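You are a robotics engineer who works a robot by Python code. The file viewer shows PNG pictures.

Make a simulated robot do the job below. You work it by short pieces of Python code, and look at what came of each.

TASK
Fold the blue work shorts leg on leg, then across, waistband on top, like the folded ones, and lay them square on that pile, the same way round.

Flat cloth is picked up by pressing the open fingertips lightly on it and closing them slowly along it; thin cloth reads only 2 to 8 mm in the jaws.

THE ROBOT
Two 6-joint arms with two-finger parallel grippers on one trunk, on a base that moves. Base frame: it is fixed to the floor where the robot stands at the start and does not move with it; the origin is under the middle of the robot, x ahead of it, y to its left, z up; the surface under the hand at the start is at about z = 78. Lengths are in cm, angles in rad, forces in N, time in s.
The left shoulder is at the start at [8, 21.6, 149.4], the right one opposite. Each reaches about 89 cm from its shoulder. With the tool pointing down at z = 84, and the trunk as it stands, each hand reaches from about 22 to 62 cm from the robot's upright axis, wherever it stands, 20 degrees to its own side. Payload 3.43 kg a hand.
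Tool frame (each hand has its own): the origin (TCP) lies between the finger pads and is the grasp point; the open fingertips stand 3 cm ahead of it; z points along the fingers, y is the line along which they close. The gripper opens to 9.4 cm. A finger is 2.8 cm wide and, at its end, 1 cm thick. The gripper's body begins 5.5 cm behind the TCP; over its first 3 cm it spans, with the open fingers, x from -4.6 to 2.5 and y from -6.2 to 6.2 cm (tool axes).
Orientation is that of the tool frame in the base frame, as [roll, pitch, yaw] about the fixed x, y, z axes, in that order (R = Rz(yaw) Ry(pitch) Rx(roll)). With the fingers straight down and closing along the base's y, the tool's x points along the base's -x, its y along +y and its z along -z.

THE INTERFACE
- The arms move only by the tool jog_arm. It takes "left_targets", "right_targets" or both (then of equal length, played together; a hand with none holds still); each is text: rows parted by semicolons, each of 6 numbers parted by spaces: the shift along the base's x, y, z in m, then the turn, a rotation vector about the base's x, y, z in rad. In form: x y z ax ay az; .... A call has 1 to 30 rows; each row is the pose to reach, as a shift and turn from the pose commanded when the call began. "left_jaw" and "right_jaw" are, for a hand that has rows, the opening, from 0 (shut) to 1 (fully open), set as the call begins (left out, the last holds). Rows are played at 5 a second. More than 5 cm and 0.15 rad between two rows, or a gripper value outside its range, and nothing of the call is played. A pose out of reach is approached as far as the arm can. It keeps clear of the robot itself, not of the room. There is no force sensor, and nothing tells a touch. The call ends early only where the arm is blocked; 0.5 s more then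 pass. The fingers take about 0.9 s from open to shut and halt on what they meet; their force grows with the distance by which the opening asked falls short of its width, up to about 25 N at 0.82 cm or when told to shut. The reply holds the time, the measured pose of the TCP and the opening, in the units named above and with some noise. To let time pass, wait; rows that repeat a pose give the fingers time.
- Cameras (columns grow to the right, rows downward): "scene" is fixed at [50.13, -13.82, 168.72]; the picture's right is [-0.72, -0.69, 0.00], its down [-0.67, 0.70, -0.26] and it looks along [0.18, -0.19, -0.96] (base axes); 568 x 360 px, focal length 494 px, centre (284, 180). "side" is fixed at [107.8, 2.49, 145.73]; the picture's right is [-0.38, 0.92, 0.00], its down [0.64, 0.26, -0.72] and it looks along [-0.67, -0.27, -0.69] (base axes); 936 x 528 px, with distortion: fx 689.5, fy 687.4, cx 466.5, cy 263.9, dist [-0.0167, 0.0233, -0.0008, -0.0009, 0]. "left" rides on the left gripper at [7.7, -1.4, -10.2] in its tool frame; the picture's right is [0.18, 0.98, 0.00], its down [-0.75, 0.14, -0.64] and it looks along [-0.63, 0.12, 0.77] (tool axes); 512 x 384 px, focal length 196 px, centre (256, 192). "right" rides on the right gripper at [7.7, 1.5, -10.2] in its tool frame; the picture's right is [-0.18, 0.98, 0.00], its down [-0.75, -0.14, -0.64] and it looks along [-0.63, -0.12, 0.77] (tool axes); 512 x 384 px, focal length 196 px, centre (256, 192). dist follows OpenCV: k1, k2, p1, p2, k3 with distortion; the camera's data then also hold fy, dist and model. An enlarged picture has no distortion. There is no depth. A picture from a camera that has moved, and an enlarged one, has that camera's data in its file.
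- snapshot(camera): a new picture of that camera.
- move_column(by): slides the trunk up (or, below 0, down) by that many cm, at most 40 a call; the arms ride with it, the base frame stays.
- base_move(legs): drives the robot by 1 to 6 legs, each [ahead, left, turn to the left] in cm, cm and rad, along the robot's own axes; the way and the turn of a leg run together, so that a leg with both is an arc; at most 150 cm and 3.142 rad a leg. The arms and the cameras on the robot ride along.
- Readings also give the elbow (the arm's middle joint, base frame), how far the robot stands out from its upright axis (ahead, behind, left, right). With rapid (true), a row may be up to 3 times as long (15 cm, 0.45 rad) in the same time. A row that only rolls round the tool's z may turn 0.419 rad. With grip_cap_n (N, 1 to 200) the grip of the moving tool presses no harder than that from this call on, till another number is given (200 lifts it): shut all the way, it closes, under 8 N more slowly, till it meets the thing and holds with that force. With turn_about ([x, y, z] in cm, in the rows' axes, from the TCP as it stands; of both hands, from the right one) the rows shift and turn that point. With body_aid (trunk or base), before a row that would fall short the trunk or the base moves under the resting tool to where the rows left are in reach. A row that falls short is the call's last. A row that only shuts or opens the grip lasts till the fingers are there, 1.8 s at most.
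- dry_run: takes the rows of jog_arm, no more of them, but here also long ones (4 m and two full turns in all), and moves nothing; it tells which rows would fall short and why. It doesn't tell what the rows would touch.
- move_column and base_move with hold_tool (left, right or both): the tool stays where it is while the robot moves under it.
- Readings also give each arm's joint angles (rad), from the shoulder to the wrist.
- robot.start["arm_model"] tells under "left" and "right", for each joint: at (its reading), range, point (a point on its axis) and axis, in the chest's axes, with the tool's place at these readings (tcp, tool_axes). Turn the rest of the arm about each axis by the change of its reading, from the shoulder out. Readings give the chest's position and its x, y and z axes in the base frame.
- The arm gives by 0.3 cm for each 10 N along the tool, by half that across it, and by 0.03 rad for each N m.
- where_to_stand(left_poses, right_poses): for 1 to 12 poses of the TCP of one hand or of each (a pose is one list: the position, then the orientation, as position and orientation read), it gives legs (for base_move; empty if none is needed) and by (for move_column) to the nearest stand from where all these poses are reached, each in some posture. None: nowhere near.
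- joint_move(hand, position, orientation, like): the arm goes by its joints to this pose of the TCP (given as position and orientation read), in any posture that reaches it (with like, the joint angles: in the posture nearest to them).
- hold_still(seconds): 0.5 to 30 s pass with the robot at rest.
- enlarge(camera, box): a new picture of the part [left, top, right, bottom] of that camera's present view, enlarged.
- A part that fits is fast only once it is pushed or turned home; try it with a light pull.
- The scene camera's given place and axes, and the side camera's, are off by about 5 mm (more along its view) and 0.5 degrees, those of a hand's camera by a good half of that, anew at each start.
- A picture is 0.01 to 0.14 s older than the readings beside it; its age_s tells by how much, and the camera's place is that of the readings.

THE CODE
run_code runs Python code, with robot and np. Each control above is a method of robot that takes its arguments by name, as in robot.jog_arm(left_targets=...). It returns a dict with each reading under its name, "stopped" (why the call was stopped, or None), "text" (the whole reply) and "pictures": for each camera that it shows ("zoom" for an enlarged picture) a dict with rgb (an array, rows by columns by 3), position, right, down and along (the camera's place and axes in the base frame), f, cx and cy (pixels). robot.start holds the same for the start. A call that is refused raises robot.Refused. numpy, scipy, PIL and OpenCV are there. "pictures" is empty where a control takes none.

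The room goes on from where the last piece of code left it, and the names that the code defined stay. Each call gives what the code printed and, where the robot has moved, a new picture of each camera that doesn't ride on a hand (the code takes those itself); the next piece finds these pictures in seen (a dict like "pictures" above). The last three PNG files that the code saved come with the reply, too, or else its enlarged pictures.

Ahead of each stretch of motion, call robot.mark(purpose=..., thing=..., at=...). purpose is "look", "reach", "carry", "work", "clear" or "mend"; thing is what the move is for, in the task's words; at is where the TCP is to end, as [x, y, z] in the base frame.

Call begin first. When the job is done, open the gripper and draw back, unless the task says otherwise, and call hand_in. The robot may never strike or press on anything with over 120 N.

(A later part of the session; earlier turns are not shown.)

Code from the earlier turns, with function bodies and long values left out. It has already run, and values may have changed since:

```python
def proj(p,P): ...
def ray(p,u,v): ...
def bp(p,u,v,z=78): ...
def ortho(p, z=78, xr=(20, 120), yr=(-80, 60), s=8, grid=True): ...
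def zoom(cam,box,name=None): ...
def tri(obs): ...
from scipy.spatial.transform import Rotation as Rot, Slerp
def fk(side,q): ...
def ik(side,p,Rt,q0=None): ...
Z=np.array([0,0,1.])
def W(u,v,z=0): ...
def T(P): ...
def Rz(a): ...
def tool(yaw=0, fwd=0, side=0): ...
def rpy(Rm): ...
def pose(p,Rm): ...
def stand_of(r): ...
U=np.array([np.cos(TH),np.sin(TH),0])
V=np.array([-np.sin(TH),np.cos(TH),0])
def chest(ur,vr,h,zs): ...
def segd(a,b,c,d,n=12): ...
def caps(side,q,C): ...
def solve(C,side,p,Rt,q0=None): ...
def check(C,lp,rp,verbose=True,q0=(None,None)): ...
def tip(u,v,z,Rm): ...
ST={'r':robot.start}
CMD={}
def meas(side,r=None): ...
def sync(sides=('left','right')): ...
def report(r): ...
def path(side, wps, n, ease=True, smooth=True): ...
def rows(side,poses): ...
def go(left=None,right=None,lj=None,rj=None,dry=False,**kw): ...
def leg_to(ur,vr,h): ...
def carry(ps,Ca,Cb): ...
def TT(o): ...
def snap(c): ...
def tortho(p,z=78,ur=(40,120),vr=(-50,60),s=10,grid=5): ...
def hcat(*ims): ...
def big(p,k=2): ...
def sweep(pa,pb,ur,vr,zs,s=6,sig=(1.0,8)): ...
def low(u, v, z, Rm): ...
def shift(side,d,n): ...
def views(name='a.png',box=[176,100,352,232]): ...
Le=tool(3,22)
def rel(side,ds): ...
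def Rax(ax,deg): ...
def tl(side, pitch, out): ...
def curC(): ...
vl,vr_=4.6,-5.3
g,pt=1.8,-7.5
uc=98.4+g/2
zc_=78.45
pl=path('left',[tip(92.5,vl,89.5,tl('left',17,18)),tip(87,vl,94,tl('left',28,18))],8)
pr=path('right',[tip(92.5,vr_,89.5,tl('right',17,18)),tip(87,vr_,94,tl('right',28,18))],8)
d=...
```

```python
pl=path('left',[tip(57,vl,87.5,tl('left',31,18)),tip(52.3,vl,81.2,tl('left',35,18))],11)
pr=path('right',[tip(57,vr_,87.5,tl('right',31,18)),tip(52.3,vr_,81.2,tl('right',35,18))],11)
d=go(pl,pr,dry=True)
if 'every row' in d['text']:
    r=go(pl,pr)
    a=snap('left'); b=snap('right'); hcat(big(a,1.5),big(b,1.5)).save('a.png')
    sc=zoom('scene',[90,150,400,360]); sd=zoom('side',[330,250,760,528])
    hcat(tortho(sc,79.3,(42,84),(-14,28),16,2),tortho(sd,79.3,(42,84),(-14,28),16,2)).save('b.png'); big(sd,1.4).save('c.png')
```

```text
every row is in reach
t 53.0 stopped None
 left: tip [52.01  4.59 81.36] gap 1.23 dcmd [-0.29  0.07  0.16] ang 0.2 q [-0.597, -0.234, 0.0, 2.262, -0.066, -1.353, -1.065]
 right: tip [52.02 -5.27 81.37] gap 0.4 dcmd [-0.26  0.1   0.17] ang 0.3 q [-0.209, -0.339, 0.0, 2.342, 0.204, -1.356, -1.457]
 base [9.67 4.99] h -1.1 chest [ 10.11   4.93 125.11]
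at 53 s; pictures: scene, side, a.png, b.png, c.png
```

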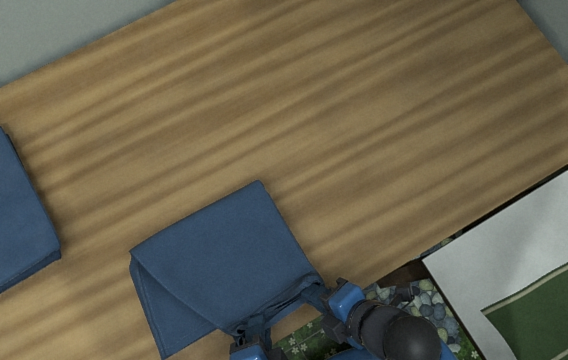

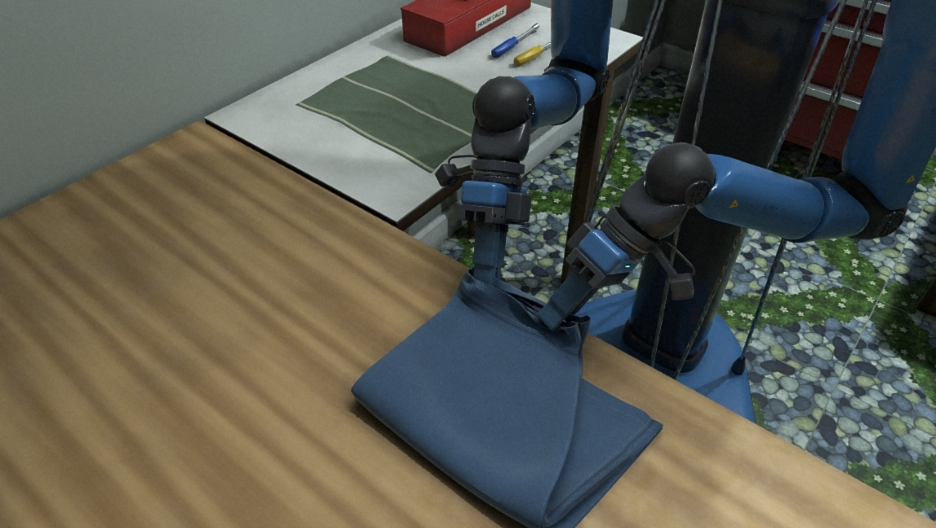

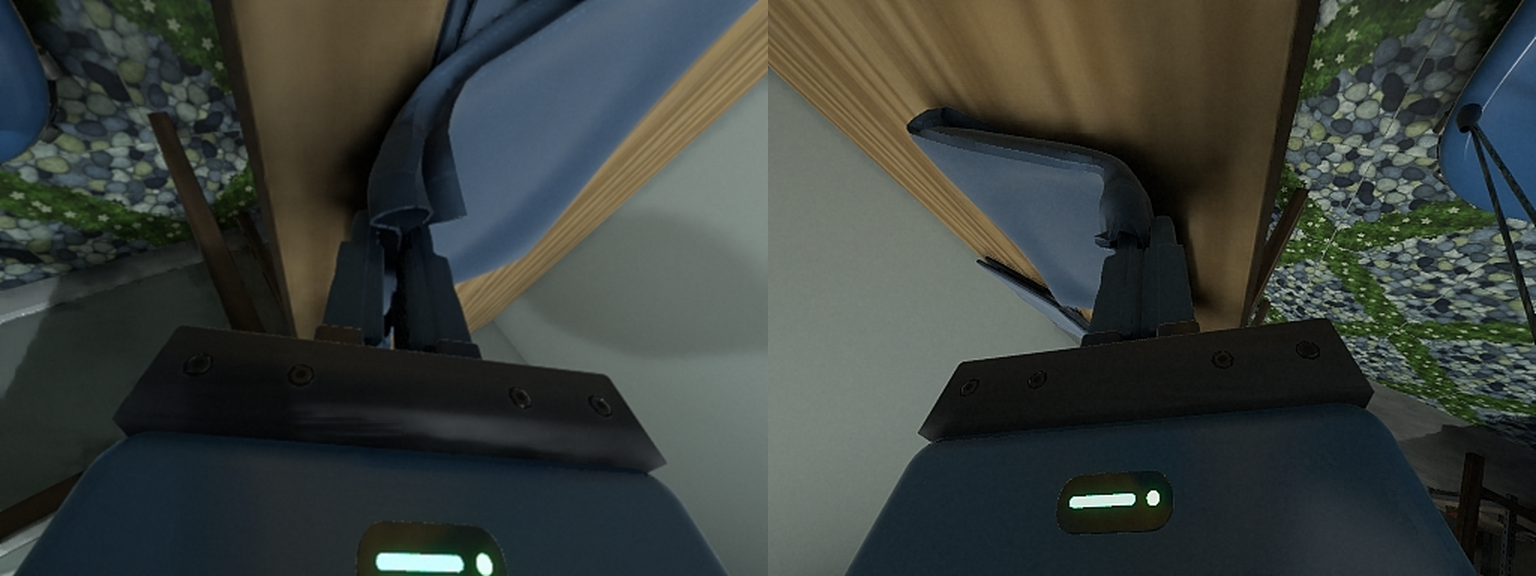

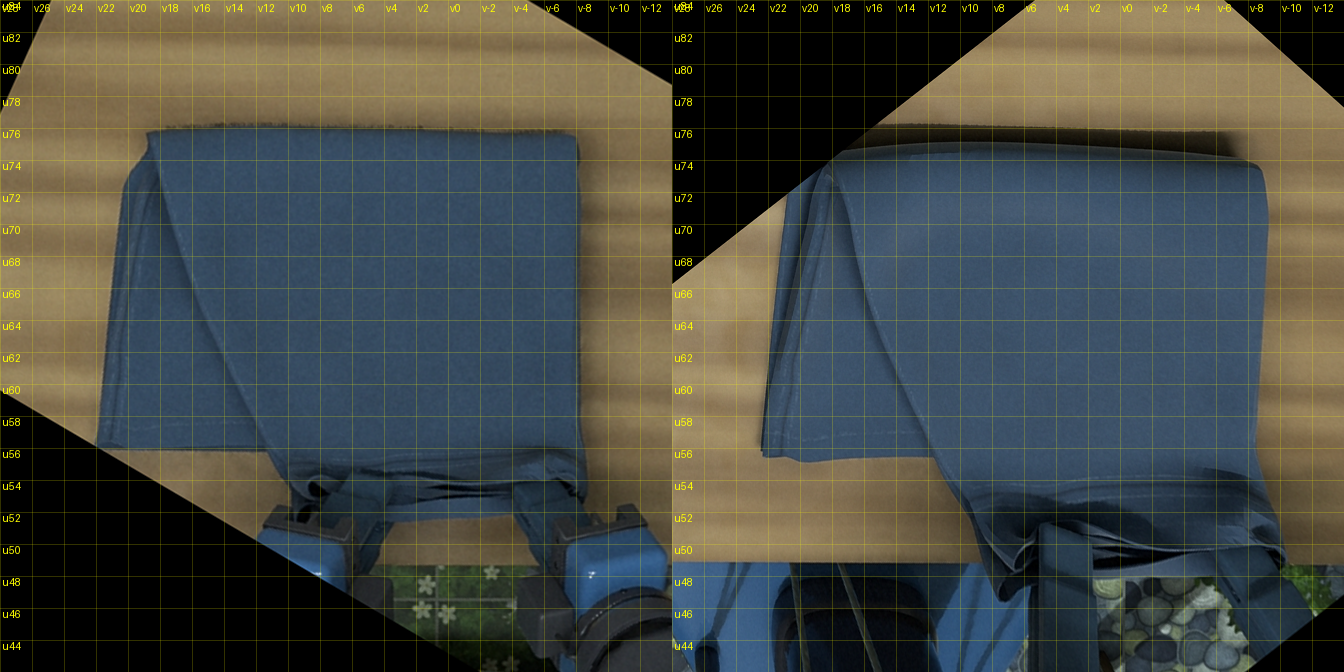

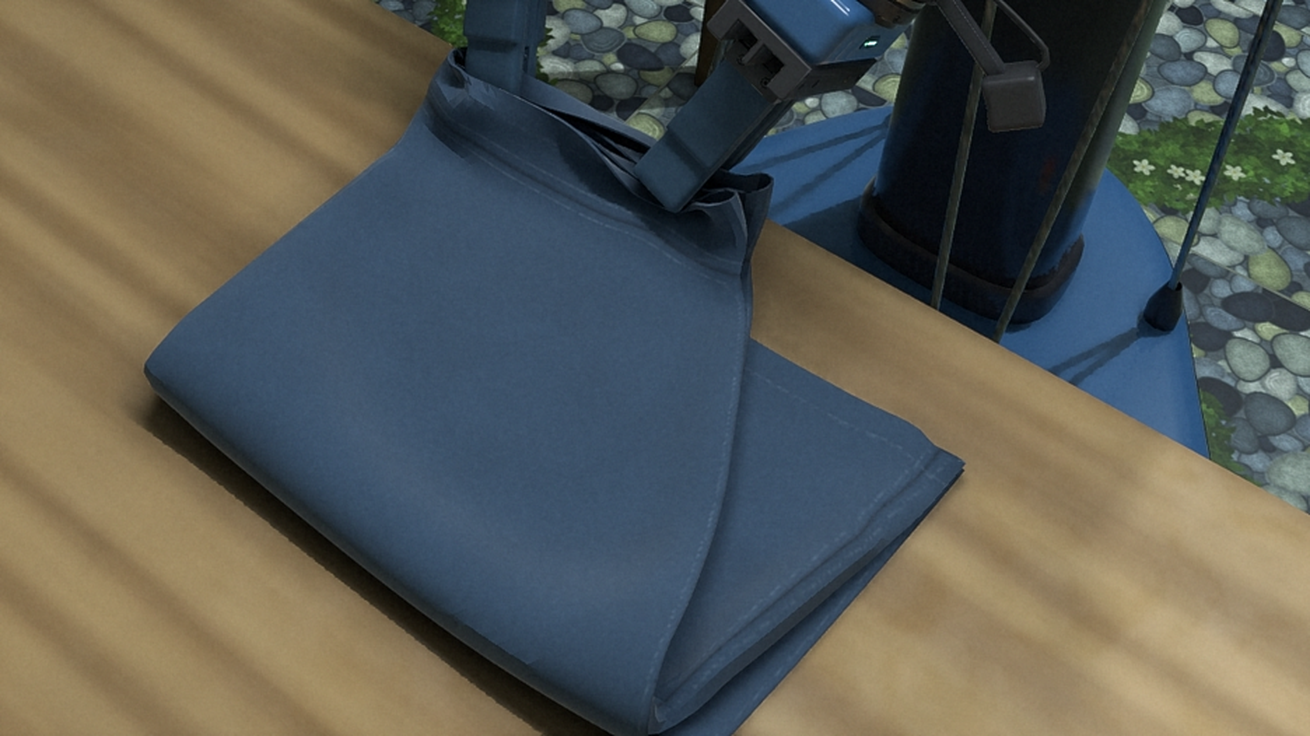

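```python
ds=[(-0.3,0,-0.3),(-0.6,0,-0.6)]
r=go(rel('left',ds),rel('right',ds))
ds=[(-0.2,0,0),(-0.7,0,0.1),(-1.5,0,0.1),(-2.6,0,0.2),(-3.8,0,0.6),(-4.8,0,1.4)]
pl=rel('left',ds); pr=rel('right',ds)
d=go(pl,pr,dry=True)
if 'every row' in d['text']:
    robot.mark(purpose="clear",thing="blue work shorts: let go of the waistband",at=[float(x) for x in pl[-1][0]])
    r=go(pl,pr,lj=3.5,rj=3.5)
    a=snap('left'); b=snap('right'); hcat(big(a,1.5),big(b,1.5)).save('a.png')
    sc=zoom('scene',[90,150,400,360]); sd=zoom('side',[330,250,760,528])
    hcat(tortho(sc,79.3,(42,84),(-14,28),16,2),tortho(sd,79.3,(42,84),(-14,28),16,2)).save('b.png'); big(sd,1.4).save('c.png')
```

```text
t 54.0 stopped None
 left: tip [51.44  4.58 80.78] gap 1.23 dcmd [-0.26  0.05  0.18] ang 0.2 q [-0.611, -0.253, 0.0, 2.258, -0.075, -1.332, -1.051]
 right: tip [51.41 -5.27 80.77] gap 0.4 dcmd [-0.27  0.1   0.17] ang 0.3 q [-0.215, -0.363, 0.0, 2.34, 0.202, -1.328, -1.457]
 base [10.11  4.37] h -1.0 chest [ 10.1    4.93 125.11]
every row is in reach
t 55.8 stopped None
 left: tip [46.58  4.68 82.16] gap 3.52 dcmd [-0.29  0.16  0.16] ang 0.2 q [-0.744, -0.354, 0.0, 2.381, -0.157, -1.367, -0.93]
 right: tip [46.66 -5.29 82.17] gap 3.5 dcmd [-0.23  0.07  0.17] ang 0.3 q [-0.271, -0.499, 0.0, 2.47, 0.168, -1.312, -1.407]
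 base [10.12  4.37] h -1.0 chest [ 10.1    4.93 125.1 ]
at 56 s; pictures: scene, side, a.png, b.png, c.png
```

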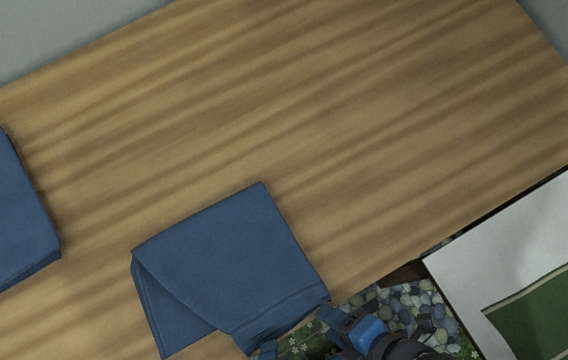

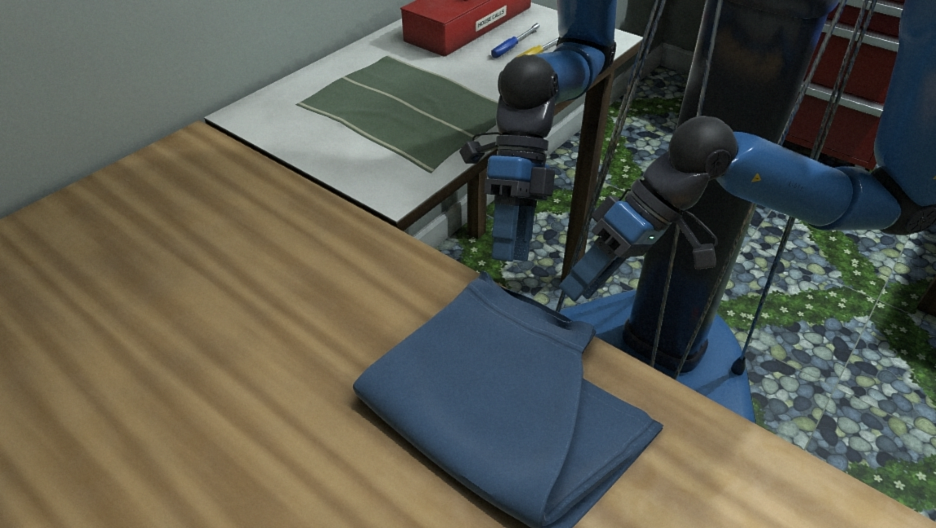

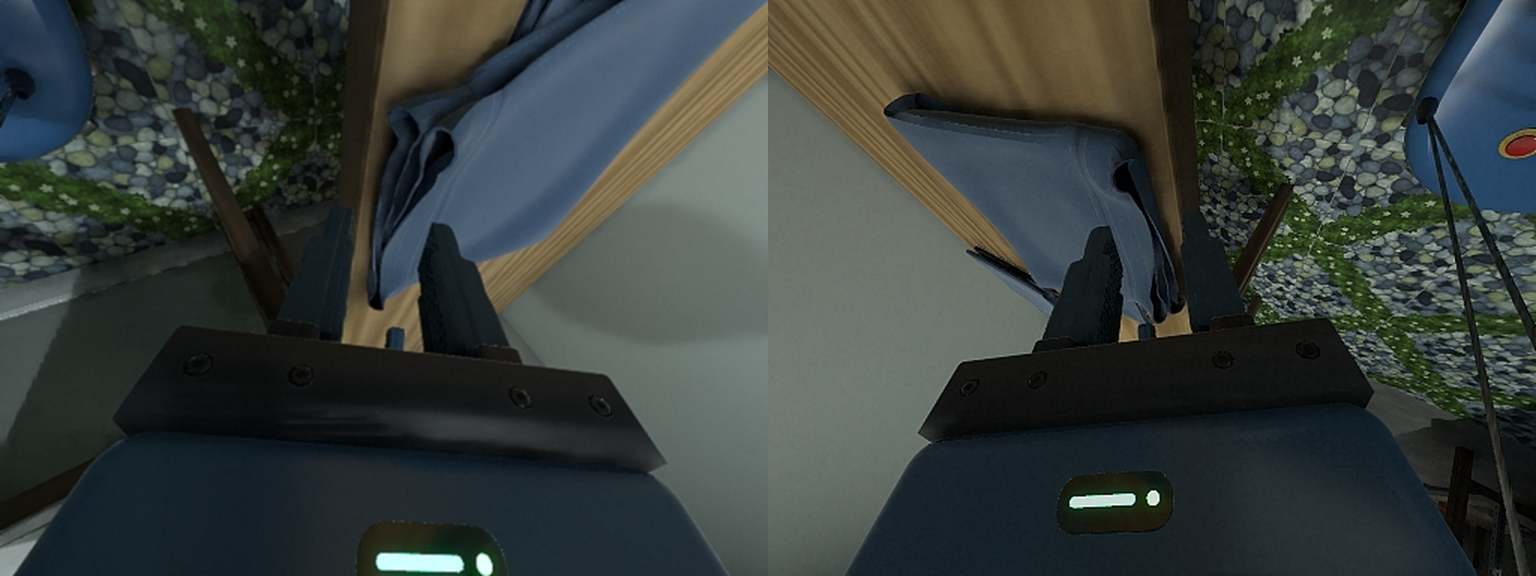

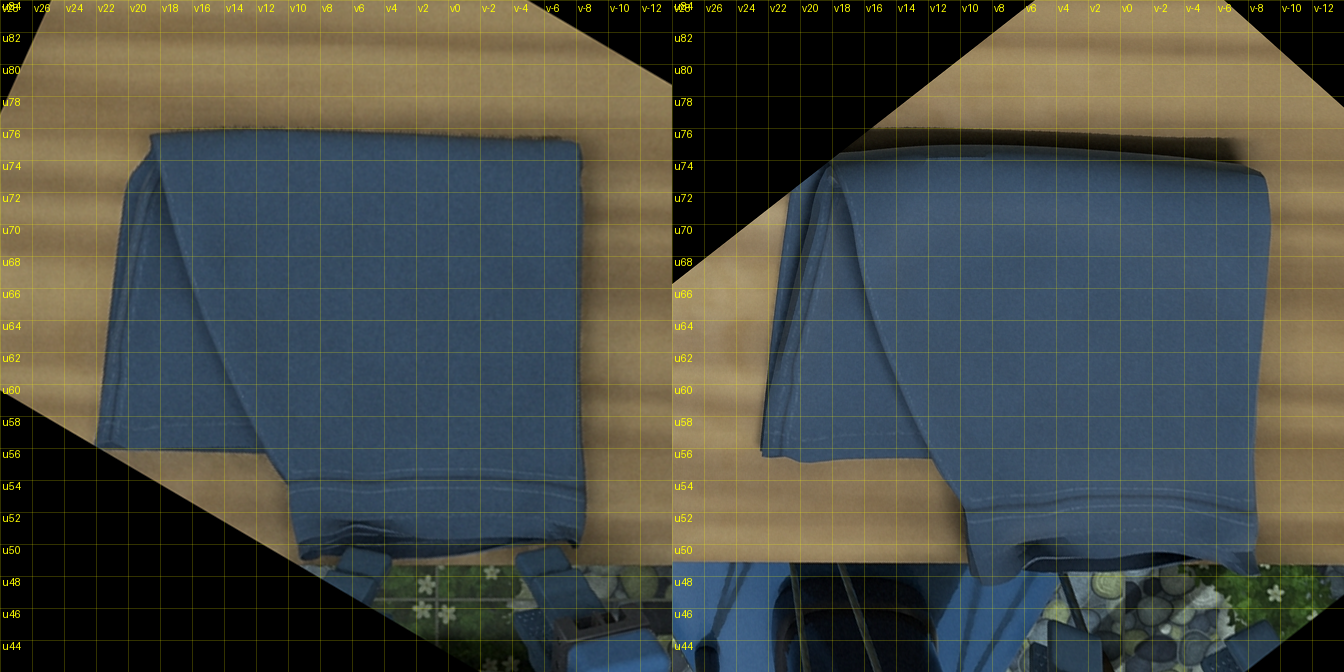

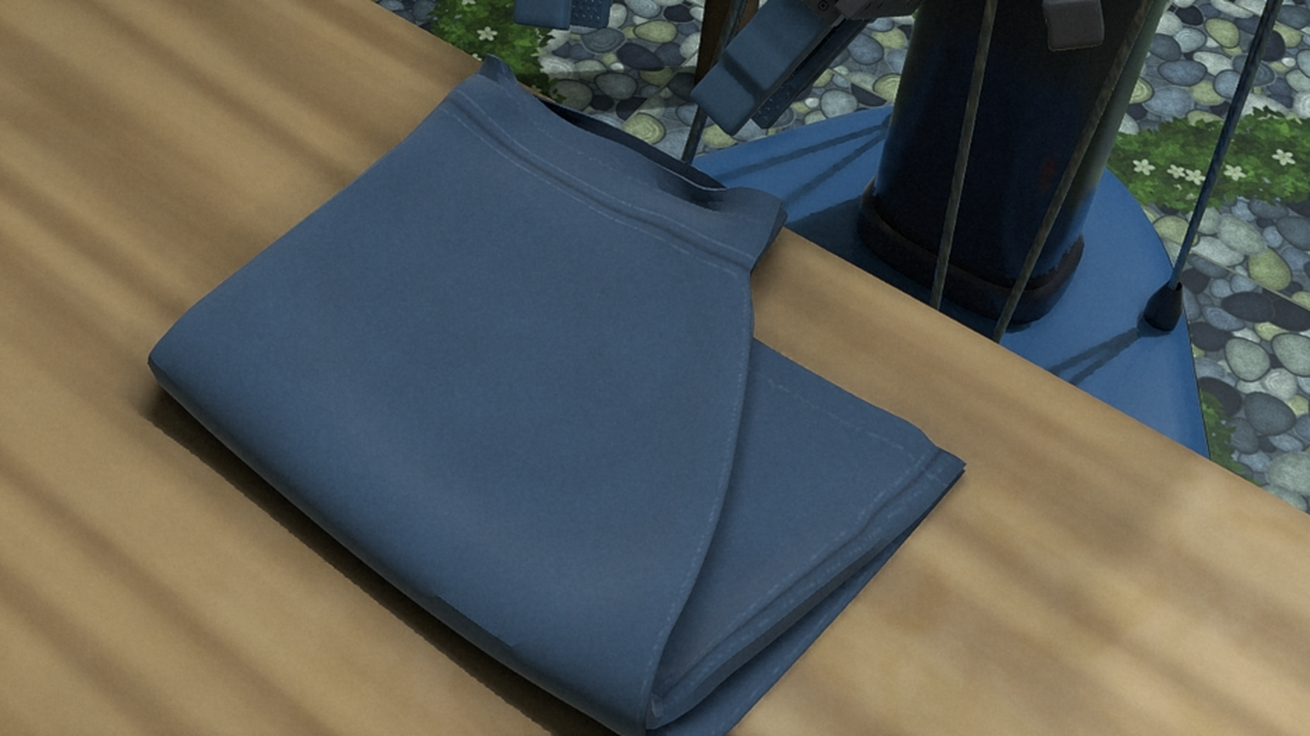

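```python
pk_sc,pk_sd=sc,sd
def gapof(C,lp,rp,q0=(None,None)):
    ql,el,ml=solve(C,'left',*lp,q0[0]); qr,er,mr=solve(C,'right',*rp,q0[1])
    cl=caps('left',ql,C); cr=caps('right',qr,C)
    g=[(segd(a,b,c,d)-r1-r2,i,j) for i,(a,b,r1) in enumerate(cl) for j,(c,d,r2) in enumerate(cr)]
    return min(g),max(el,er),min(ml,mr),ql,qr
Cx=chest(28.57,30,-45,131.06)
for fw,sdv,ve,ze,ok in [(13,0,18.1,81,'edge'),(3,5,18.5,80.3,'edge'),(5,10,19.5,80.3,'ok'),(5,10,21,81,'edge'),(5,15,22.5,81.5,'ok'),(8,20,24,85,'ok')]:
    print(ok,gapof(Cx,tip(100.4,6.3,80.6,Le),tip(57.3,ve,ze,tool(0,fw,sdv)))[0])
qb=(np.array([0.2,0.7,0,1,0,-1.3,0.]),np.array([-0.8,0.7,0,1,0,-1.3,0.5]))
lay=[(62,105),(55,99),(46,94),(39,88.5),(32.7,83)]
for st,a,b,sl,sr in [((30,30,-15,138),18,20,(-25,-5),(40,40)),((30,30,-25,138),18,20,(-25,-5),(40,40)),((32,29,-20,140),15,20,(-20,0),(40,35))]:
    print(st); C=chest(*st)
    for (v,z),t in zip(lay,np.linspace(0,1,len(lay))):
        print(v,z,end=' '); check(C,tip(104,v,z,tool(0,a,sl[0]+t*(sl[1]-sl[0]))),tip(84.5,v,z,tool(0,b,sr[0]+t*(sr[1]-sr[0]))),q0=qb)
```

```text
edge (np.float64(3.304180735105506), 1, 2)
edge (np.float64(1.4960371018152099), 1, 2)
ok (np.float64(2.8250794549943947), 1, 2)
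edge (np.float64(1.6670332569772128), 1, 2)
ok (np.float64(2.0227701888606173), 1, 2)
ok (np.float64(2.3250593829546737), 1, 4)
(30, 30, -15, 138)
62 105 L err 0.0 m 0.17 q[ 0.66  0.77  1.26  0.53 -1.84 -0.14] elz 115| R err 0.0 m 0.86 q[-1.    0.81  1.07  0.24 -1.15  0.86] elz 116| gap -3.3
55 99 L err 0.0 m 0.29 q[ 0.52  0.64  1.33  0.41 -1.72 -0.09] elz 111| R err 0.0 m 0.86 q[-0.91  0.62  1.23  0.31 -1.14  0.75] elz 111| gap -1.0
46 94 L err 0.0 m 0.43 q[ 0.32  0.55  1.34  0.27 -1.58  0.03] elz 109| R err 0.0 m 0.85 q[-0.77  0.45  1.36  0.41 -1.15  0.6 ] elz 107| gap 1.9
39 88.5 L err 0.0 m 0.60 q[ 0.15  0.54  1.2   0.13 -1.41  0.14] elz 109| R err 0.0 m 0.90 q[-0.64  0.35  1.35  0.51 -1.11  0.42] elz 105| gap 4.7
32.7 83 L err 0.0 m 0.81 q[ 0.    0.61  0.92  0.   -1.2   0.27] elz 110| R err 0.0 m 0.96 q[-0.51  0.3   1.25  0.62 -1.05  0.2 ] elz 104| gap 6.2
(30, 30, -25, 138)
62 105 L err 0.0 m 0.10 q[ 0.9   0.72  1.35  0.56 -1.91 -0.16] elz 113| R err 0.0 m 0.73 q[-1.14  0.93  0.83  0.28 -1.05  0.78] elz 119| gap -5.5
55 99 L err 0.0 m 0.22 q[ 0.75  0.57  1.44  0.43 -1.79 -0.12] elz 110| R err 0.0 m 0.82 q[-1.05  0.74  1.02  0.35 -1.07  0.68] elz 114| gap -2.6
46 94 L err 0.0 m 0.36 q[ 0.55  0.47  1.47  0.28 -1.65 -0.  ] elz 107| R err 0.0 m 0.90 q[-0.91  0.56  1.18  0.44 -1.1   0.53] elz 109| gap 0.5
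39 88.5 L err 0.0 m 0.53 q[ 0.37  0.44  1.36  0.15 -1.48  0.1 ] elz 107| R err 0.0 m 0.95 q[-0.79  0.47  1.16  0.54 -1.06  0.35] elz 107| gap 3.4
32.7 83 L err 0.0 m 0.71 q[ 0.21  0.47  1.15  0.01 -1.29  0.24] elz 107| R err 0.0 m 1.00 q[-0.67  0.43  1.05  0.65 -1.    0.14] elz 107| gap 6.1
(32, 29, -20, 140)
62 105 L err 0.0 m 0.09 q[ 0.78  0.7   1.35  0.45 -1.91 -0.2 ] elz 115| R err 0.0 m 0.76 q[-1.1   0.83  0.98  0.24 -1.07  0.85] elz 118| gap -5.9
55 99 L err 0.0 m 0.22 q[ 0.62  0.56  1.43  0.32 -1.79 -0.14] elz 111| R err 0.0 m 0.85 q[-1.02  0.65  1.13  0.29 -1.08  0.75] elz 113| gap -2.7
46 94 L err 0.0 m 0.36 q[ 0.42  0.48  1.43  0.19 -1.65 -0.01] elz 110| R err 0.0 m 0.90 q[-0.89  0.47  1.28  0.36 -1.11  0.61] elz 109| gap 0.2
39 88.5 L err 0.0 m 0.53 q[ 0.24  0.46  1.29  0.06 -1.48  0.12] elz 109| R err 0.0 m 0.94 q[-0.77  0.37  1.27  0.43 -1.07  0.44] elz 108| gap 3.3
32.7 83 L err 0.0 m 0.72 q[ 0.08  0.52  1.02 -0.07 -1.29  0.28] elz 110| R err 0.0 m 1.00 q[-0.66  0.32  1.18  0.51 -1.    0.25] elz 107| gap 6.2
at 56 s; pictures: none, as the robot has not moved
```

```python
import itertools,time
t0=time.time(); res=[]
def best_gap(C,v,z,la,ls,rb,rs):
    g,e,m,ql,qr=gapof(C,tip(105,v,z,tool(0,la,ls)),tip(84,v,z,tool(0,rb,rs)),qb); return round(g[0],1),g[1:],round(e,1),round(m,2)
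for st in [(30,31,-5,138),(28,32,5,136),(25,36,-5,134),(22,40,-10,130)]:
    C=chest(*st); print(st)
    for la,ls,rb,rs in [(18,-25,20,40),(18,-35,20,45),(18,-35,5,45),(18,-35,5,55),(10,-35,10,45),(25,-35,20,55)]:
        print('  ',(la,ls,rb,rs),best_gap(C,59,104,la,ls,rb,rs),'end',best_gap(C,32.7,83,la,-10,rb,rs-10))
print(time.time()-t0)
```

```text
(30, 31, -5, 138)
   (18, -25, 20, 40) (np.float64(-0.6), (2, 4), np.float64(0.0), 0.3) end (np.float64(7.3), (6, 4), np.float64(0.0), 0.24)
   (18, -35, 20, 45) (np.float64(2.0), (2, 4), np.float64(0.0), 0.33) end (np.float64(7.6), (6, 4), np.float64(0.0), 0.24)
   (18, -35, 5, 45) (np.float64(3.2), (2, 4), np.float64(0.0), 0.33) end (np.float64(5.2), (6, 4), np.float64(0.0), 0.24)
   (18, -35, 5, 55) (np.float64(5.2), (2, 4), np.float64(0.0), 0.33) end (np.float64(6.1), (6, 4), np.float64(0.0), 0.24)
   (10, -35, 10, 45) (np.float64(3.9), (2, 4), np.float64(0.0), 0.29) end (np.float64(6.2), (6, 4), np.float64(1.8), 0.18)
   (25, -35, 20, 55) (np.float64(3.4), (2, 4), np.float64(0.0), 0.4) end (np.float64(6.9), (6, 5), np.float64(0.0), 0.63)
(28, 32, 5, 136)
   (18, -25, 20, 40) (np.float64(2.5), (2, 4), np.float64(0.0), 0.47) end (np.float64(4.3), (6, 4), np.float64(3.8), 0.18)
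   (18, -35, 20, 45) (np.float64(5.4), (2, 4), np.float64(0.0), 0.51) end (np.float64(4.8), (6, 4), np.float64(3.8), 0.18)
   (18, -35, 5, 45) (np.float64(6.1), (2, 4), np.float64(0.0), 0.51) end (np.float64(2.7), (6, 4), np.float64(3.8), 0.18)
   (18, -35, 5, 55) (np.float64(8.1), (2, 4), np.float64(0.0), 0.51) end (np.float64(4.0), (6, 4), np.float64(3.8), 0.18)
   (10, -35, 10, 45) (np.float64(8.2), (2, 4), np.float64(1.5), 0.18) end (np.float64(3.6), (6, 4), np.float64(5.6), 0.18)
   (25, -35, 20, 55) (np.float64(5.5), (2, 4), np.float64(0.0), 0.53) end (np.float64(5.6), (6, 4), np.float64(2.4), 0.18)
(25, 36, -5, 134)
   (18, -25, 20, 40) (np.float64(1.7), (2, 4), np.float64(0.0), 0.39) end (np.float64(4.9), (6, 4), np.float64(3.1), 0.18)
   (18, -35, 20, 45) (np.float64(4.5), (2, 4), np.float64(0.0), 0.42) end (np.float64(5.3), (6, 4), np.float64(3.1), 0.18)
   (18, -35, 5, 45) (np.float64(5.4), (2, 4), np.float64(0.0), 0.42) end (np.float64(3.2), (6, 4), np.float64(3.1), 0.18)
   (18, -35, 5, 55) (np.float64(7.3), (2, 4), np.float64(0.0), 0.42) end (np.float64(4.5), (6, 4), np.float64(3.1), 0.18)
   (10, -35, 10, 45) (np.float64(8.4), (2, 4), np.float64(0.3), 0.18) end (np.float64(4.2), (6, 4), np.float64(4.9), 0.18)
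   (25, -35, 20, 55) (np.float64(5.5), (2, 4), np.float64(0.0), 0.47) end (np.float64(6.1), (6, 4), np.float64(1.7), 0.18)
(22, 40, -10, 130)
   (18, -25, 20, 40) (np.float64(2.1), (2, 4), np.float64(0.0), 0.36) end (np.float64(4.7), (6, 4), np.float64(3.4), 0.18)
   (18, -35, 20, 45) (np.float64(5.0), (2, 4), np.float64(0.0), 0.4) end (np.float64(5.2), (6, 4), np.float64(3.4), 0.18)
   (18, -35, 5, 45) (np.float64(5.9), (2, 4), np.float64(0.0), 0.4) end (np.float64(3.1), (6, 4), np.float64(3.4), 0.18)
   (18, -35, 5, 55) (np.float64(7.8), (2, 4), np.float64(0.0), 0.4) end (np.float64(4.4), (6, 4), np.float64(3.4), 0.18)
   (10, -35, 10, 45) (np.float64(8.4), (2, 4), np.float64(0.3), 0.18) end (np.float64(4.1), (6, 4), np.float64(5.3), 0.18)
   (25, -35, 20, 55) (np.float64(6.2), (2, 4), np.float64(0.0), 0.44) end (np.float64(6.0), (6, 5), np.float64(2.0), 0.18)
1.057783842086792
at 56 s; pictures: none, as the robot has not moved
```

```python
a=snap('left'); b=snap('right')
hcat(tortho(a,18,(-10,70),(-45,65),7,10),tortho(b,18,(-10,70),(-45,65),7,10)).save('a.png')
hcat(tortho(a,0,(-10,130),(-90,90),4,10),tortho(b,0,(-10,130),(-90,90),4,10)).save('b.png')
```

```text
at 56 s; pictures: a.png, b.png
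```

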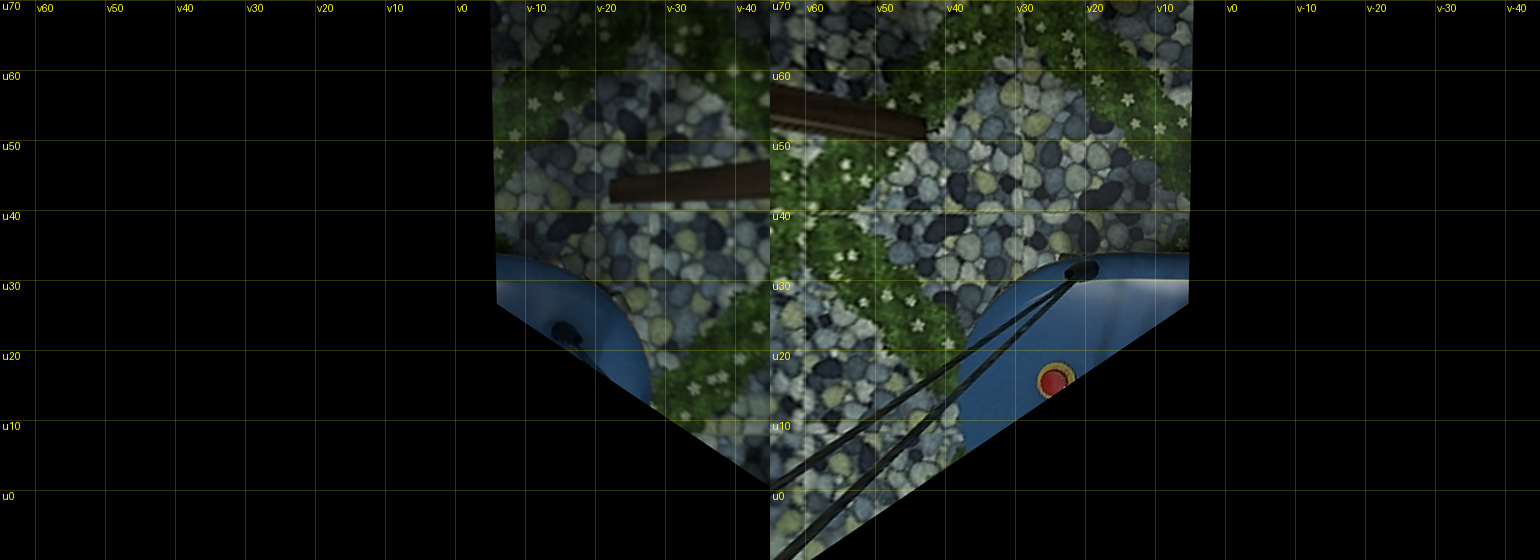

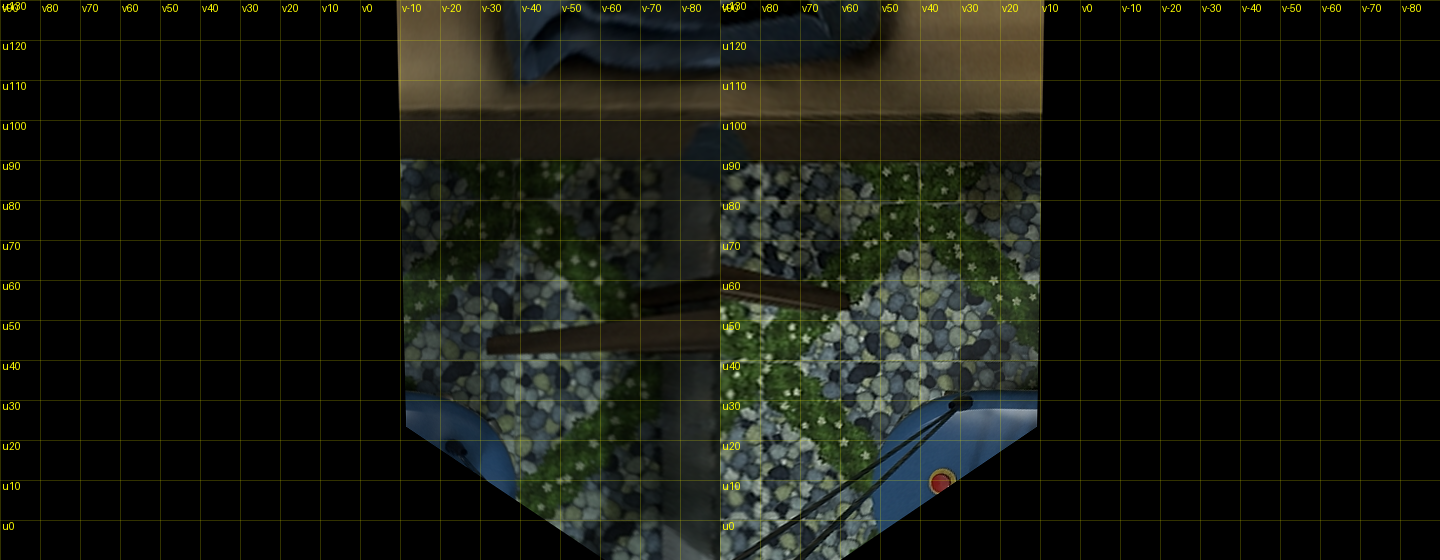

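```python
def tp(th,lean,s):
    # packet-fixed hand attitude: th = packet's turn (0 at the pick, -90 on the pile); s>0: fingers point into the packet
    return Rz(np.radians(th+90))@tool(0,lean,s)
print(tp(0,14,-35).round(2),tl('right',35,14).round(2))
sync()
vL,vR=15.2,-5.3
hl_=tip(72.3,vL,86,tp(0,18,2)); hr_=tip(72.0,vR,86,tp(0,15,2))
midL=Rax(V,-22)@tool(0,0,5)
pl=path('left',[tip(48.5,7,86,Rax(V,-35)@tool(-72,15)),tip(60,14,88,midL),hl_],28)
pr=path('right',[tip(48.5,vR,86,tl('right',35,18)),tip(60,vR-1,87.5,tl('right',22,18)),hr_],28)
d=go(pl,pr,dry=True)
C=curC(); q=(np.array(ST['r']['left_joint angles']),np.array(ST['r']['right_joint angles']))
for i in range(0,28,3): q=check(C,pl[i],pr[i],q0=q)
```

```text
[[-0.13 -0.79  0.6 ]
 [-0.97  0.22  0.08]
 [-0.2  -0.57 -0.79]] [[-0.13 -0.79  0.6 ]
 [-0.97  0.22  0.08]
 [-0.2  -0.57 -0.79]]
left hand would fall short: row 17, 18, 19, 20, 21, 22, 23, 24, 25, 26, 27, 28 (row 17: joint 5 at its end (1 is at the shoulder); short by 1.2 cm and 0.14 rad; the last pose is in reach with the trunk moved by 5.0 cm; with body_aid the robot looks for a place from which the rows are in reach)
L err 0.0 m 0.16 q[-0.73 -0.35  2.4  -0.17 -1.38 -0.88] elz 90| R err 0.0 m 0.08 q[-0.27 -0.49  2.48  0.17 -1.34 -1.41] elz 91| gap 6.1
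L err 0.0 m 0.10 q[-0.7  -0.33  2.46 -0.23 -1.44 -0.67] elz 90| R err 0.0 m 0.04 q[-0.25 -0.42  2.53  0.17 -1.45 -1.4 ] elz 91| gap 7.9
L err 0.0 m 0.12 q[-0.64 -0.22  2.44 -0.27 -1.61 -0.43] elz 89| R err 0.0 m 0.05 q[-0.22 -0.32  2.51  0.2  -1.58 -1.4 ] elz 90| gap 8.9
L err 0.0 m 0.20 q[-0.54 -0.06  2.37 -0.29 -1.79 -0.17] elz 89| R err 0.0 m 0.13 q[-0.17 -0.16  2.44  0.24 -1.73 -1.4 ] elz 89| gap 9.1
L err 0.0 m 0.06 q[-0.44  0.11  2.23 -0.27 -1.95  0.13] elz 90| R err 0.0 m 0.17 q[-0.12  0.01  2.3   0.28 -1.84 -1.39] elz 89| gap 10.0
L err 0.3 m 0.00 q[-0.39  0.25  2.06 -0.32 -2.01  0.48] elz 91| R err 0.0 m 0.09 q[-0.11  0.16  2.14  0.29 -1.91 -1.38] elz 90| gap 10.6
L err 1.0 m 0.00 q[-0.38  0.36  1.86 -0.39 -2.01  0.84] elz 93| R err 0.0 m 0.02 q[-0.11  0.32  1.94  0.3  -1.99 -1.36] elz 92| gap 10.6
L err 1.6 m 0.00 q[-0.36  0.49  1.64 -0.41 -2.01  1.2 ] elz 95| R err 0.2 m 0.00 q[-0.11  0.45  1.73  0.3  -2.01 -1.35] elz 94| gap 7.3
L err 1.6 m 0.00 q[-0.33  0.61  1.4  -0.38 -2.01  1.52] elz 98| R err 0.2 m 0.00 q[-0.11  0.56  1.53  0.3  -2.01 -1.34] elz 96| gap 5.0
L err 1.1 m 0.00 q[-0.31  0.72  1.2  -0.33 -2.01  1.76] elz 100| R err 0.0 m 0.01 q[-0.11  0.65  1.35  0.29 -2.   -1.35] elz 99| gap 4.0
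at 56 s; pictures: scene, side
```

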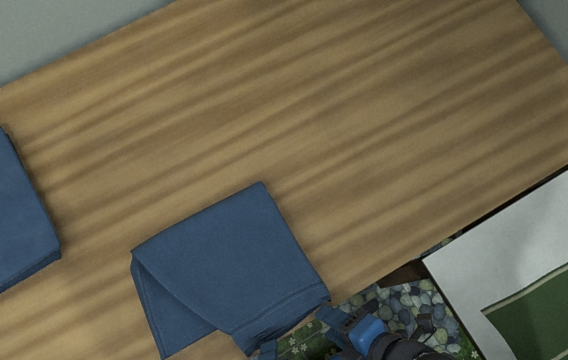

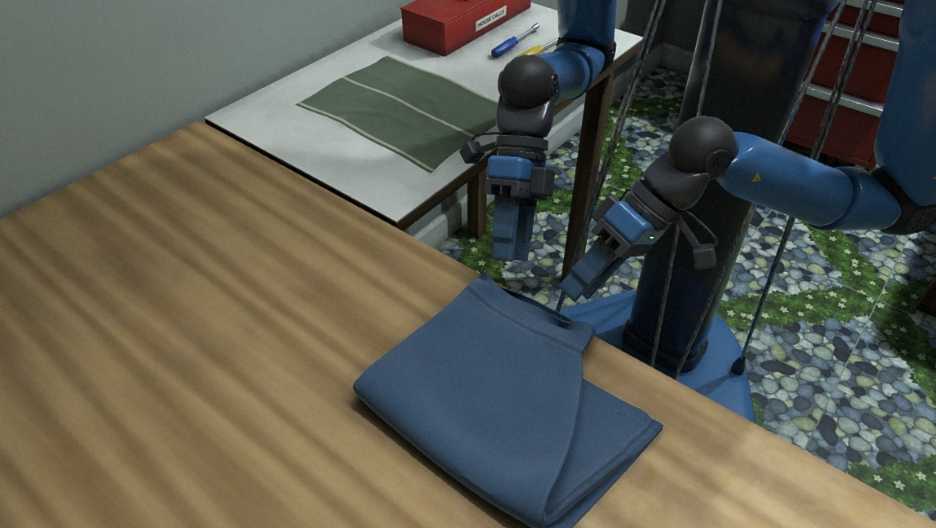

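```python
Cn=(curC()[0]+Z*4,curC()[1])
aL,aR=13,16
qc=(np.array([-0.3,0.7,0,1.2,-0.3,-1.9,1.76]),np.array([-0.1,0.65,0,1.35,0.3,-1.9,-1.35]))
check(Cn,tip(72.3,vL,85.5,tp(0,aL,0)),tip(72,vR,85.5,tp(0,aR,0)),q0=qc)
check(Cn,tip(73,vL,78.6,tp(0,aL,6)),tip(72.6,vR,78.6,tp(0,aR,6)),q0=qc)
check(Cn,tip(71,vL,78.6,tp(0,aL,10)),tip(70.6,vR,78.6,tp(0,aR,10)),q0=qc)
robot.mark(purpose="reach",thing="folded blue work shorts: both ends of the cross fold",at=[float(x) for x in W(73,vL,81.5)])
r=robot.move_column(by=4.0); ST['r']=r; sync(); report(r)
hl_=tip(72.3,vL,85.5,tp(0,aL,0)); hr_=tip(72.0,vR,85.5,tp(0,aR,0))
pl=path('left',[tip(60,13,88,Rax(V,-22)@tool(0,0,3)),hl_],29)
pr=path('right',[tip(60,vR-1,87.5,tl('right',22,18)),hr_],29)
d=go(pl,pr,dry=True)
if 'every row' in d['text']:
    r=go(pl,pr,lj=6,rj=6)
    a=snap('left'); b=snap('right'); hcat(big(a,1.5),big(b,1.5)).save('a.png')
    az=zoom('left',[120,0,380,195]); bz=zoom('right',[120,0,380,195])
    hcat(tortho(az,79.5,(60,82),(4,28),26,2),tortho(bz,79.5,(60,82),(-14,10),26,2)).save('b.png')
```

```text
L err 0.0 m 0.08 q[-0.28  0.65  1.22 -0.23 -1.93  1.79] elz 103| R err 0.0 m 0.14 q[-0.11  0.59  1.31  0.29 -1.87 -1.39] elz 101| gap 5.4
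L err 0.0 m 0.28 q[-0.27  0.76  0.81 -0.19 -1.72  1.83] elz 105| R err 0.0 m 0.31 q[-0.1   0.68  0.95  0.29 -1.7  -1.44] elz 103| gap 5.4
L err 0.0 m 0.21 q[-0.27  0.74  0.83 -0.17 -1.8   1.81] elz 105| R err 0.0 m 0.24 q[-0.1   0.66  0.97  0.3  -1.77 -1.42] elz 103| gap 5.4
t 56.8 stopped None
 left: tip [46.59  4.62 86.14] gap 3.52 dcmd [0. 0. 0.] ang 0.0 q [-0.744, -0.353, 0.0, 2.379, -0.157, -1.367, -0.93]
 right: tip [46.61 -5.25 86.08] gap 3.5 dcmd [0. 0. 0.] ang 0.0 q [-0.274, -0.501, 0.0, 2.468, 0.166, -1.309, -1.405]
 base [10.11  4.37] h -1.0 chest [ 10.09   4.93 129.12]
left hand would fall short: row 29 (row 29: joint 6 at its end (1 is at the shoulder); short by 0.2 cm and 1.588 rad; another posture of the arm reaches the last pose; with body_aid the robot looks for a place from which the rows are in reach)
at 57 s; pictures: scene, side
```

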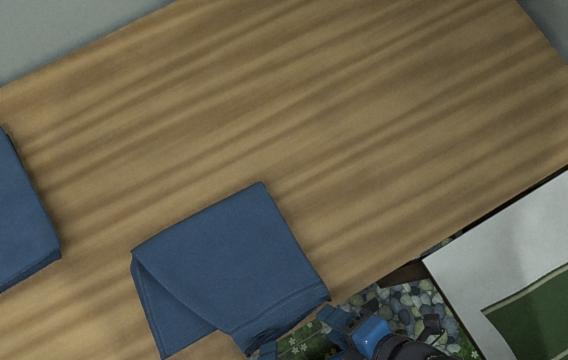

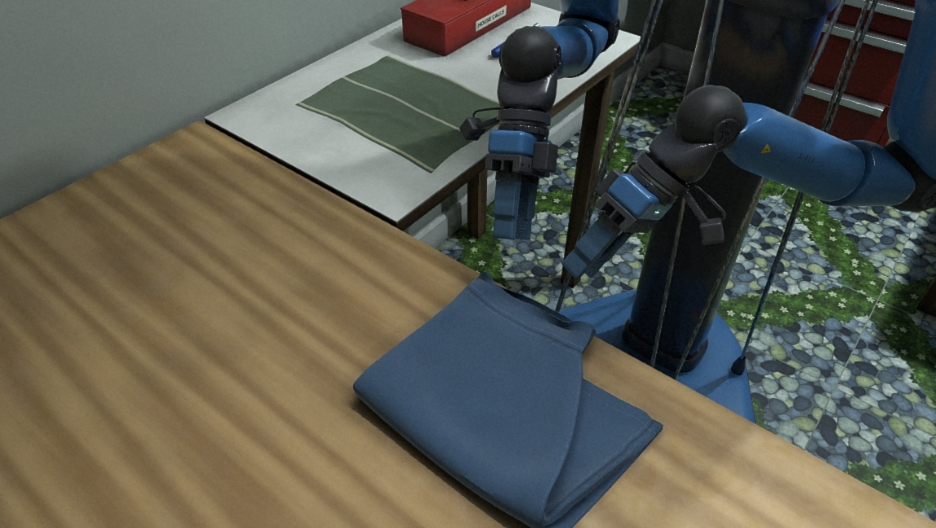

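```python
hl_=tip(72.3,vL,85.5,tp(-8,aL,0))
pl=path('left',[tip(60,13,88,Rax(V,-22)@tool(-4,0,3)),hl_],28)
pr=path('right',[tip(60,vR-1,87.5,tl('right',22,18)),hr_],28)
print(np.degrees(Rot.from_matrix(pl[-1][1]@CMD['left'][1].T).magnitude()))
d=go(pl,pr,dry=True)
if 'every row' in d['text']:
    r=go(pl,pr,lj=6,rj=6)
    a=snap('left'); b=snap('right'); hcat(big(a,1.5),big(b,1.5)).save('a.png')
    az=zoom('left',[120,0,380,195]); bz=zoom('right',[120,0,380,195])
    hcat(tortho(az,79.5,(60,82),(4,28),26,2),tortho(bz,79.5,(60,82),(-14,10),26,2)).save('b.png')
```

```text
173.7483657139949
every row is in reach
t 62.9 stopped None
 left: tip [72.34 15.2  85.52] gap 6.03 dcmd [ 0.04 -0.02  0.02] ang 0.2 q [-0.284, 0.63, 0.0, 1.26, -0.239, -1.918, 1.648]
 right: tip [71.98 -5.35 85.56] gap 5.98 dcmd [-0.04 -0.05  0.06] ang 0.3 q [-0.105, 0.59, 0.0, 1.323, 0.293, -1.871, -1.384]
 base [10.12  4.37] h -1.0 chest [ 10.13   4.94 129.12]
at 63 s; pictures: scene, side, a.png, b.png
```

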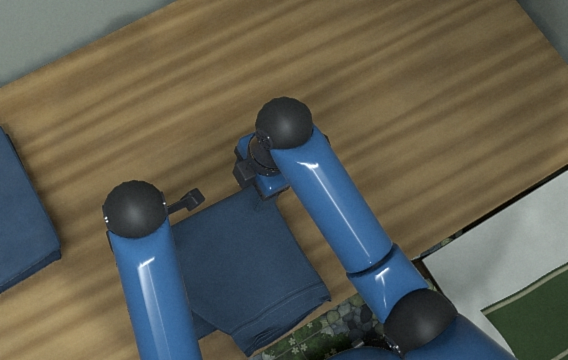

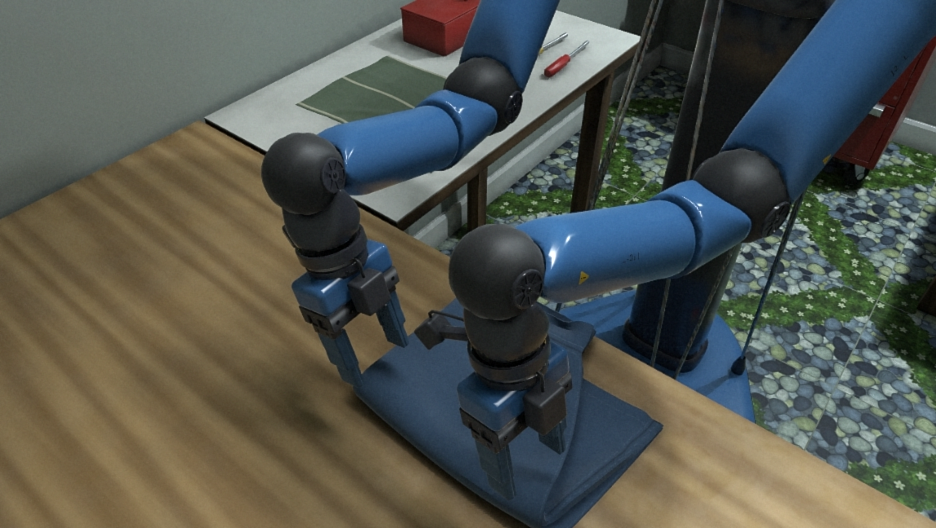

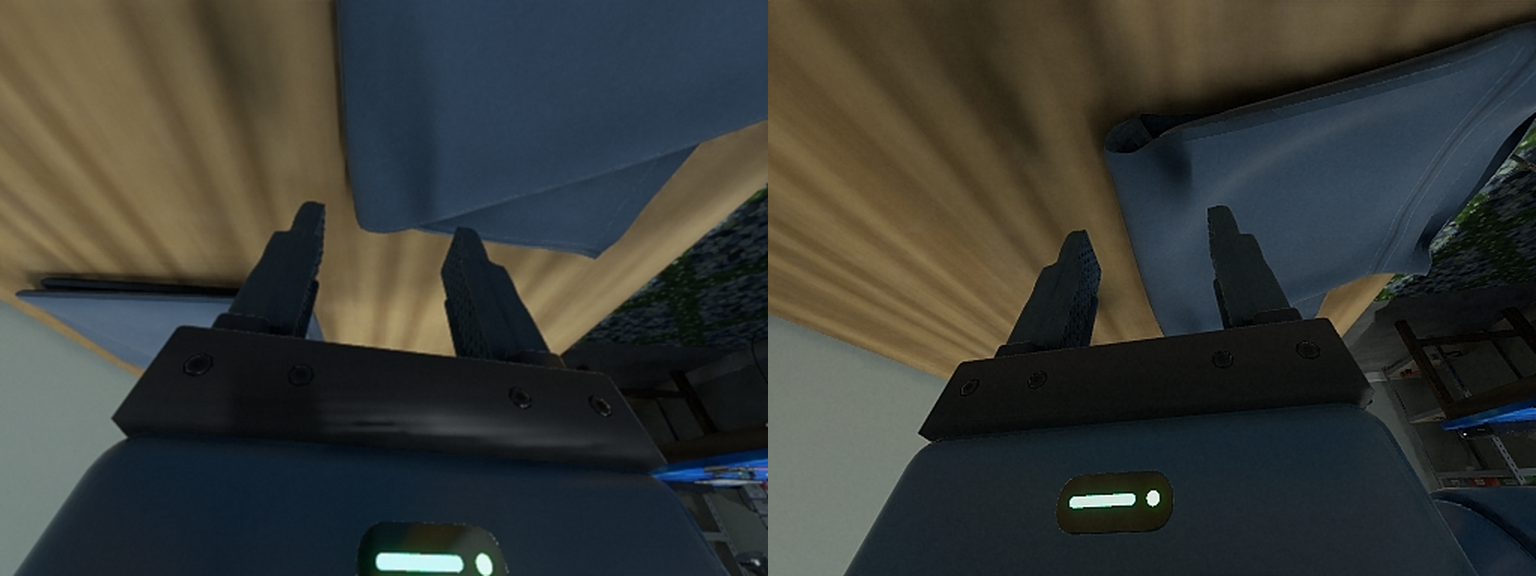

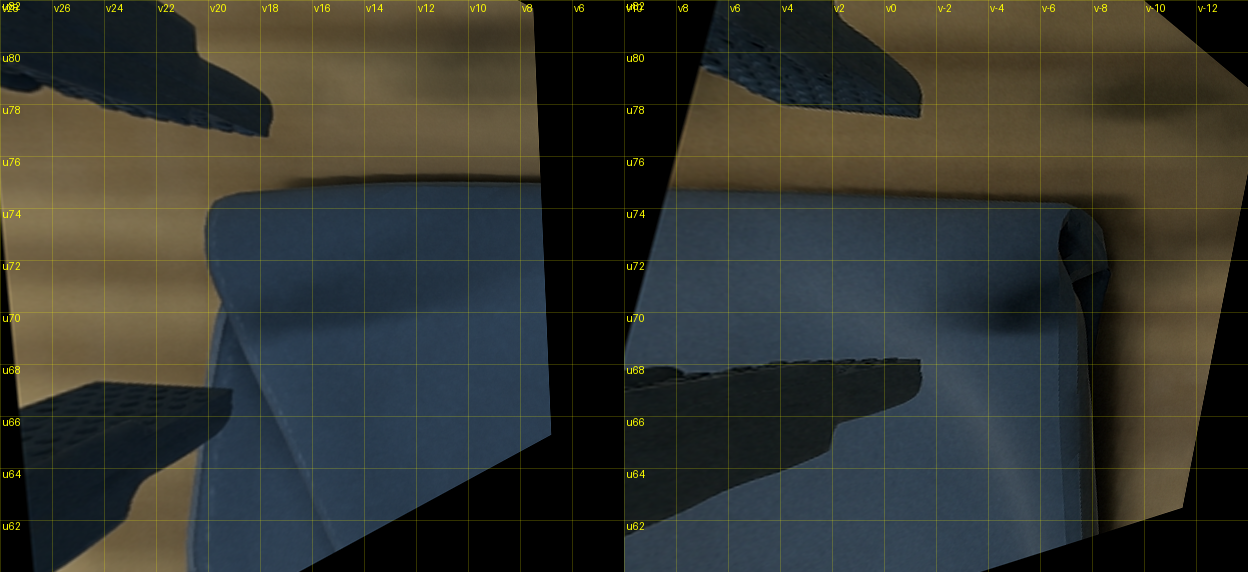

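```python
vL,vR=15.4,-4.5; nL,nR=69.7,69.05; g=6.6; TH0=-1.5
pl=path('left',[tip(nL+g/2,vL,82,tp(-3,aL,3.5)),tip(nL+g/2,vL,78.45,tp(TH0,aL,6))],9)
pr=path('right',[tip(nR+g/2,vR,82,tp(-1,aR,3.5)),tip(nR+g/2,vR,78.52,tp(TH0,aR,6))],9)
d=go(pl,pr,dry=True)
if 'every row' in d['text']:
    r=go(pl,pr,lj=g,rj=g); views('a.png',[156,70,356,220]); sd=zoom('side',[320,300,700,528]); big(sd,1.4).save('b.png')
```

```text
every row is in reach
t 65.1 stopped None
 left: tip [73.01 15.45 78.81] gap 6.6 dcmd [0.02 0.02 0.35] ang 0.4 q [-0.265, 0.756, 0.0, 0.81, -0.202, -1.726, 1.794]
 right: tip [72.35 -4.54 78.87] gap 6.6 dcmd [-0.02 -0.03  0.35] ang 0.2 q [-0.117, 0.661, 0.0, 0.977, 0.288, -1.7, -1.4]
 base [10.11  4.37] h -1.0 chest [  9.95   4.93 129.14]
at 65 s; pictures: scene, side, a.png, b.png
```

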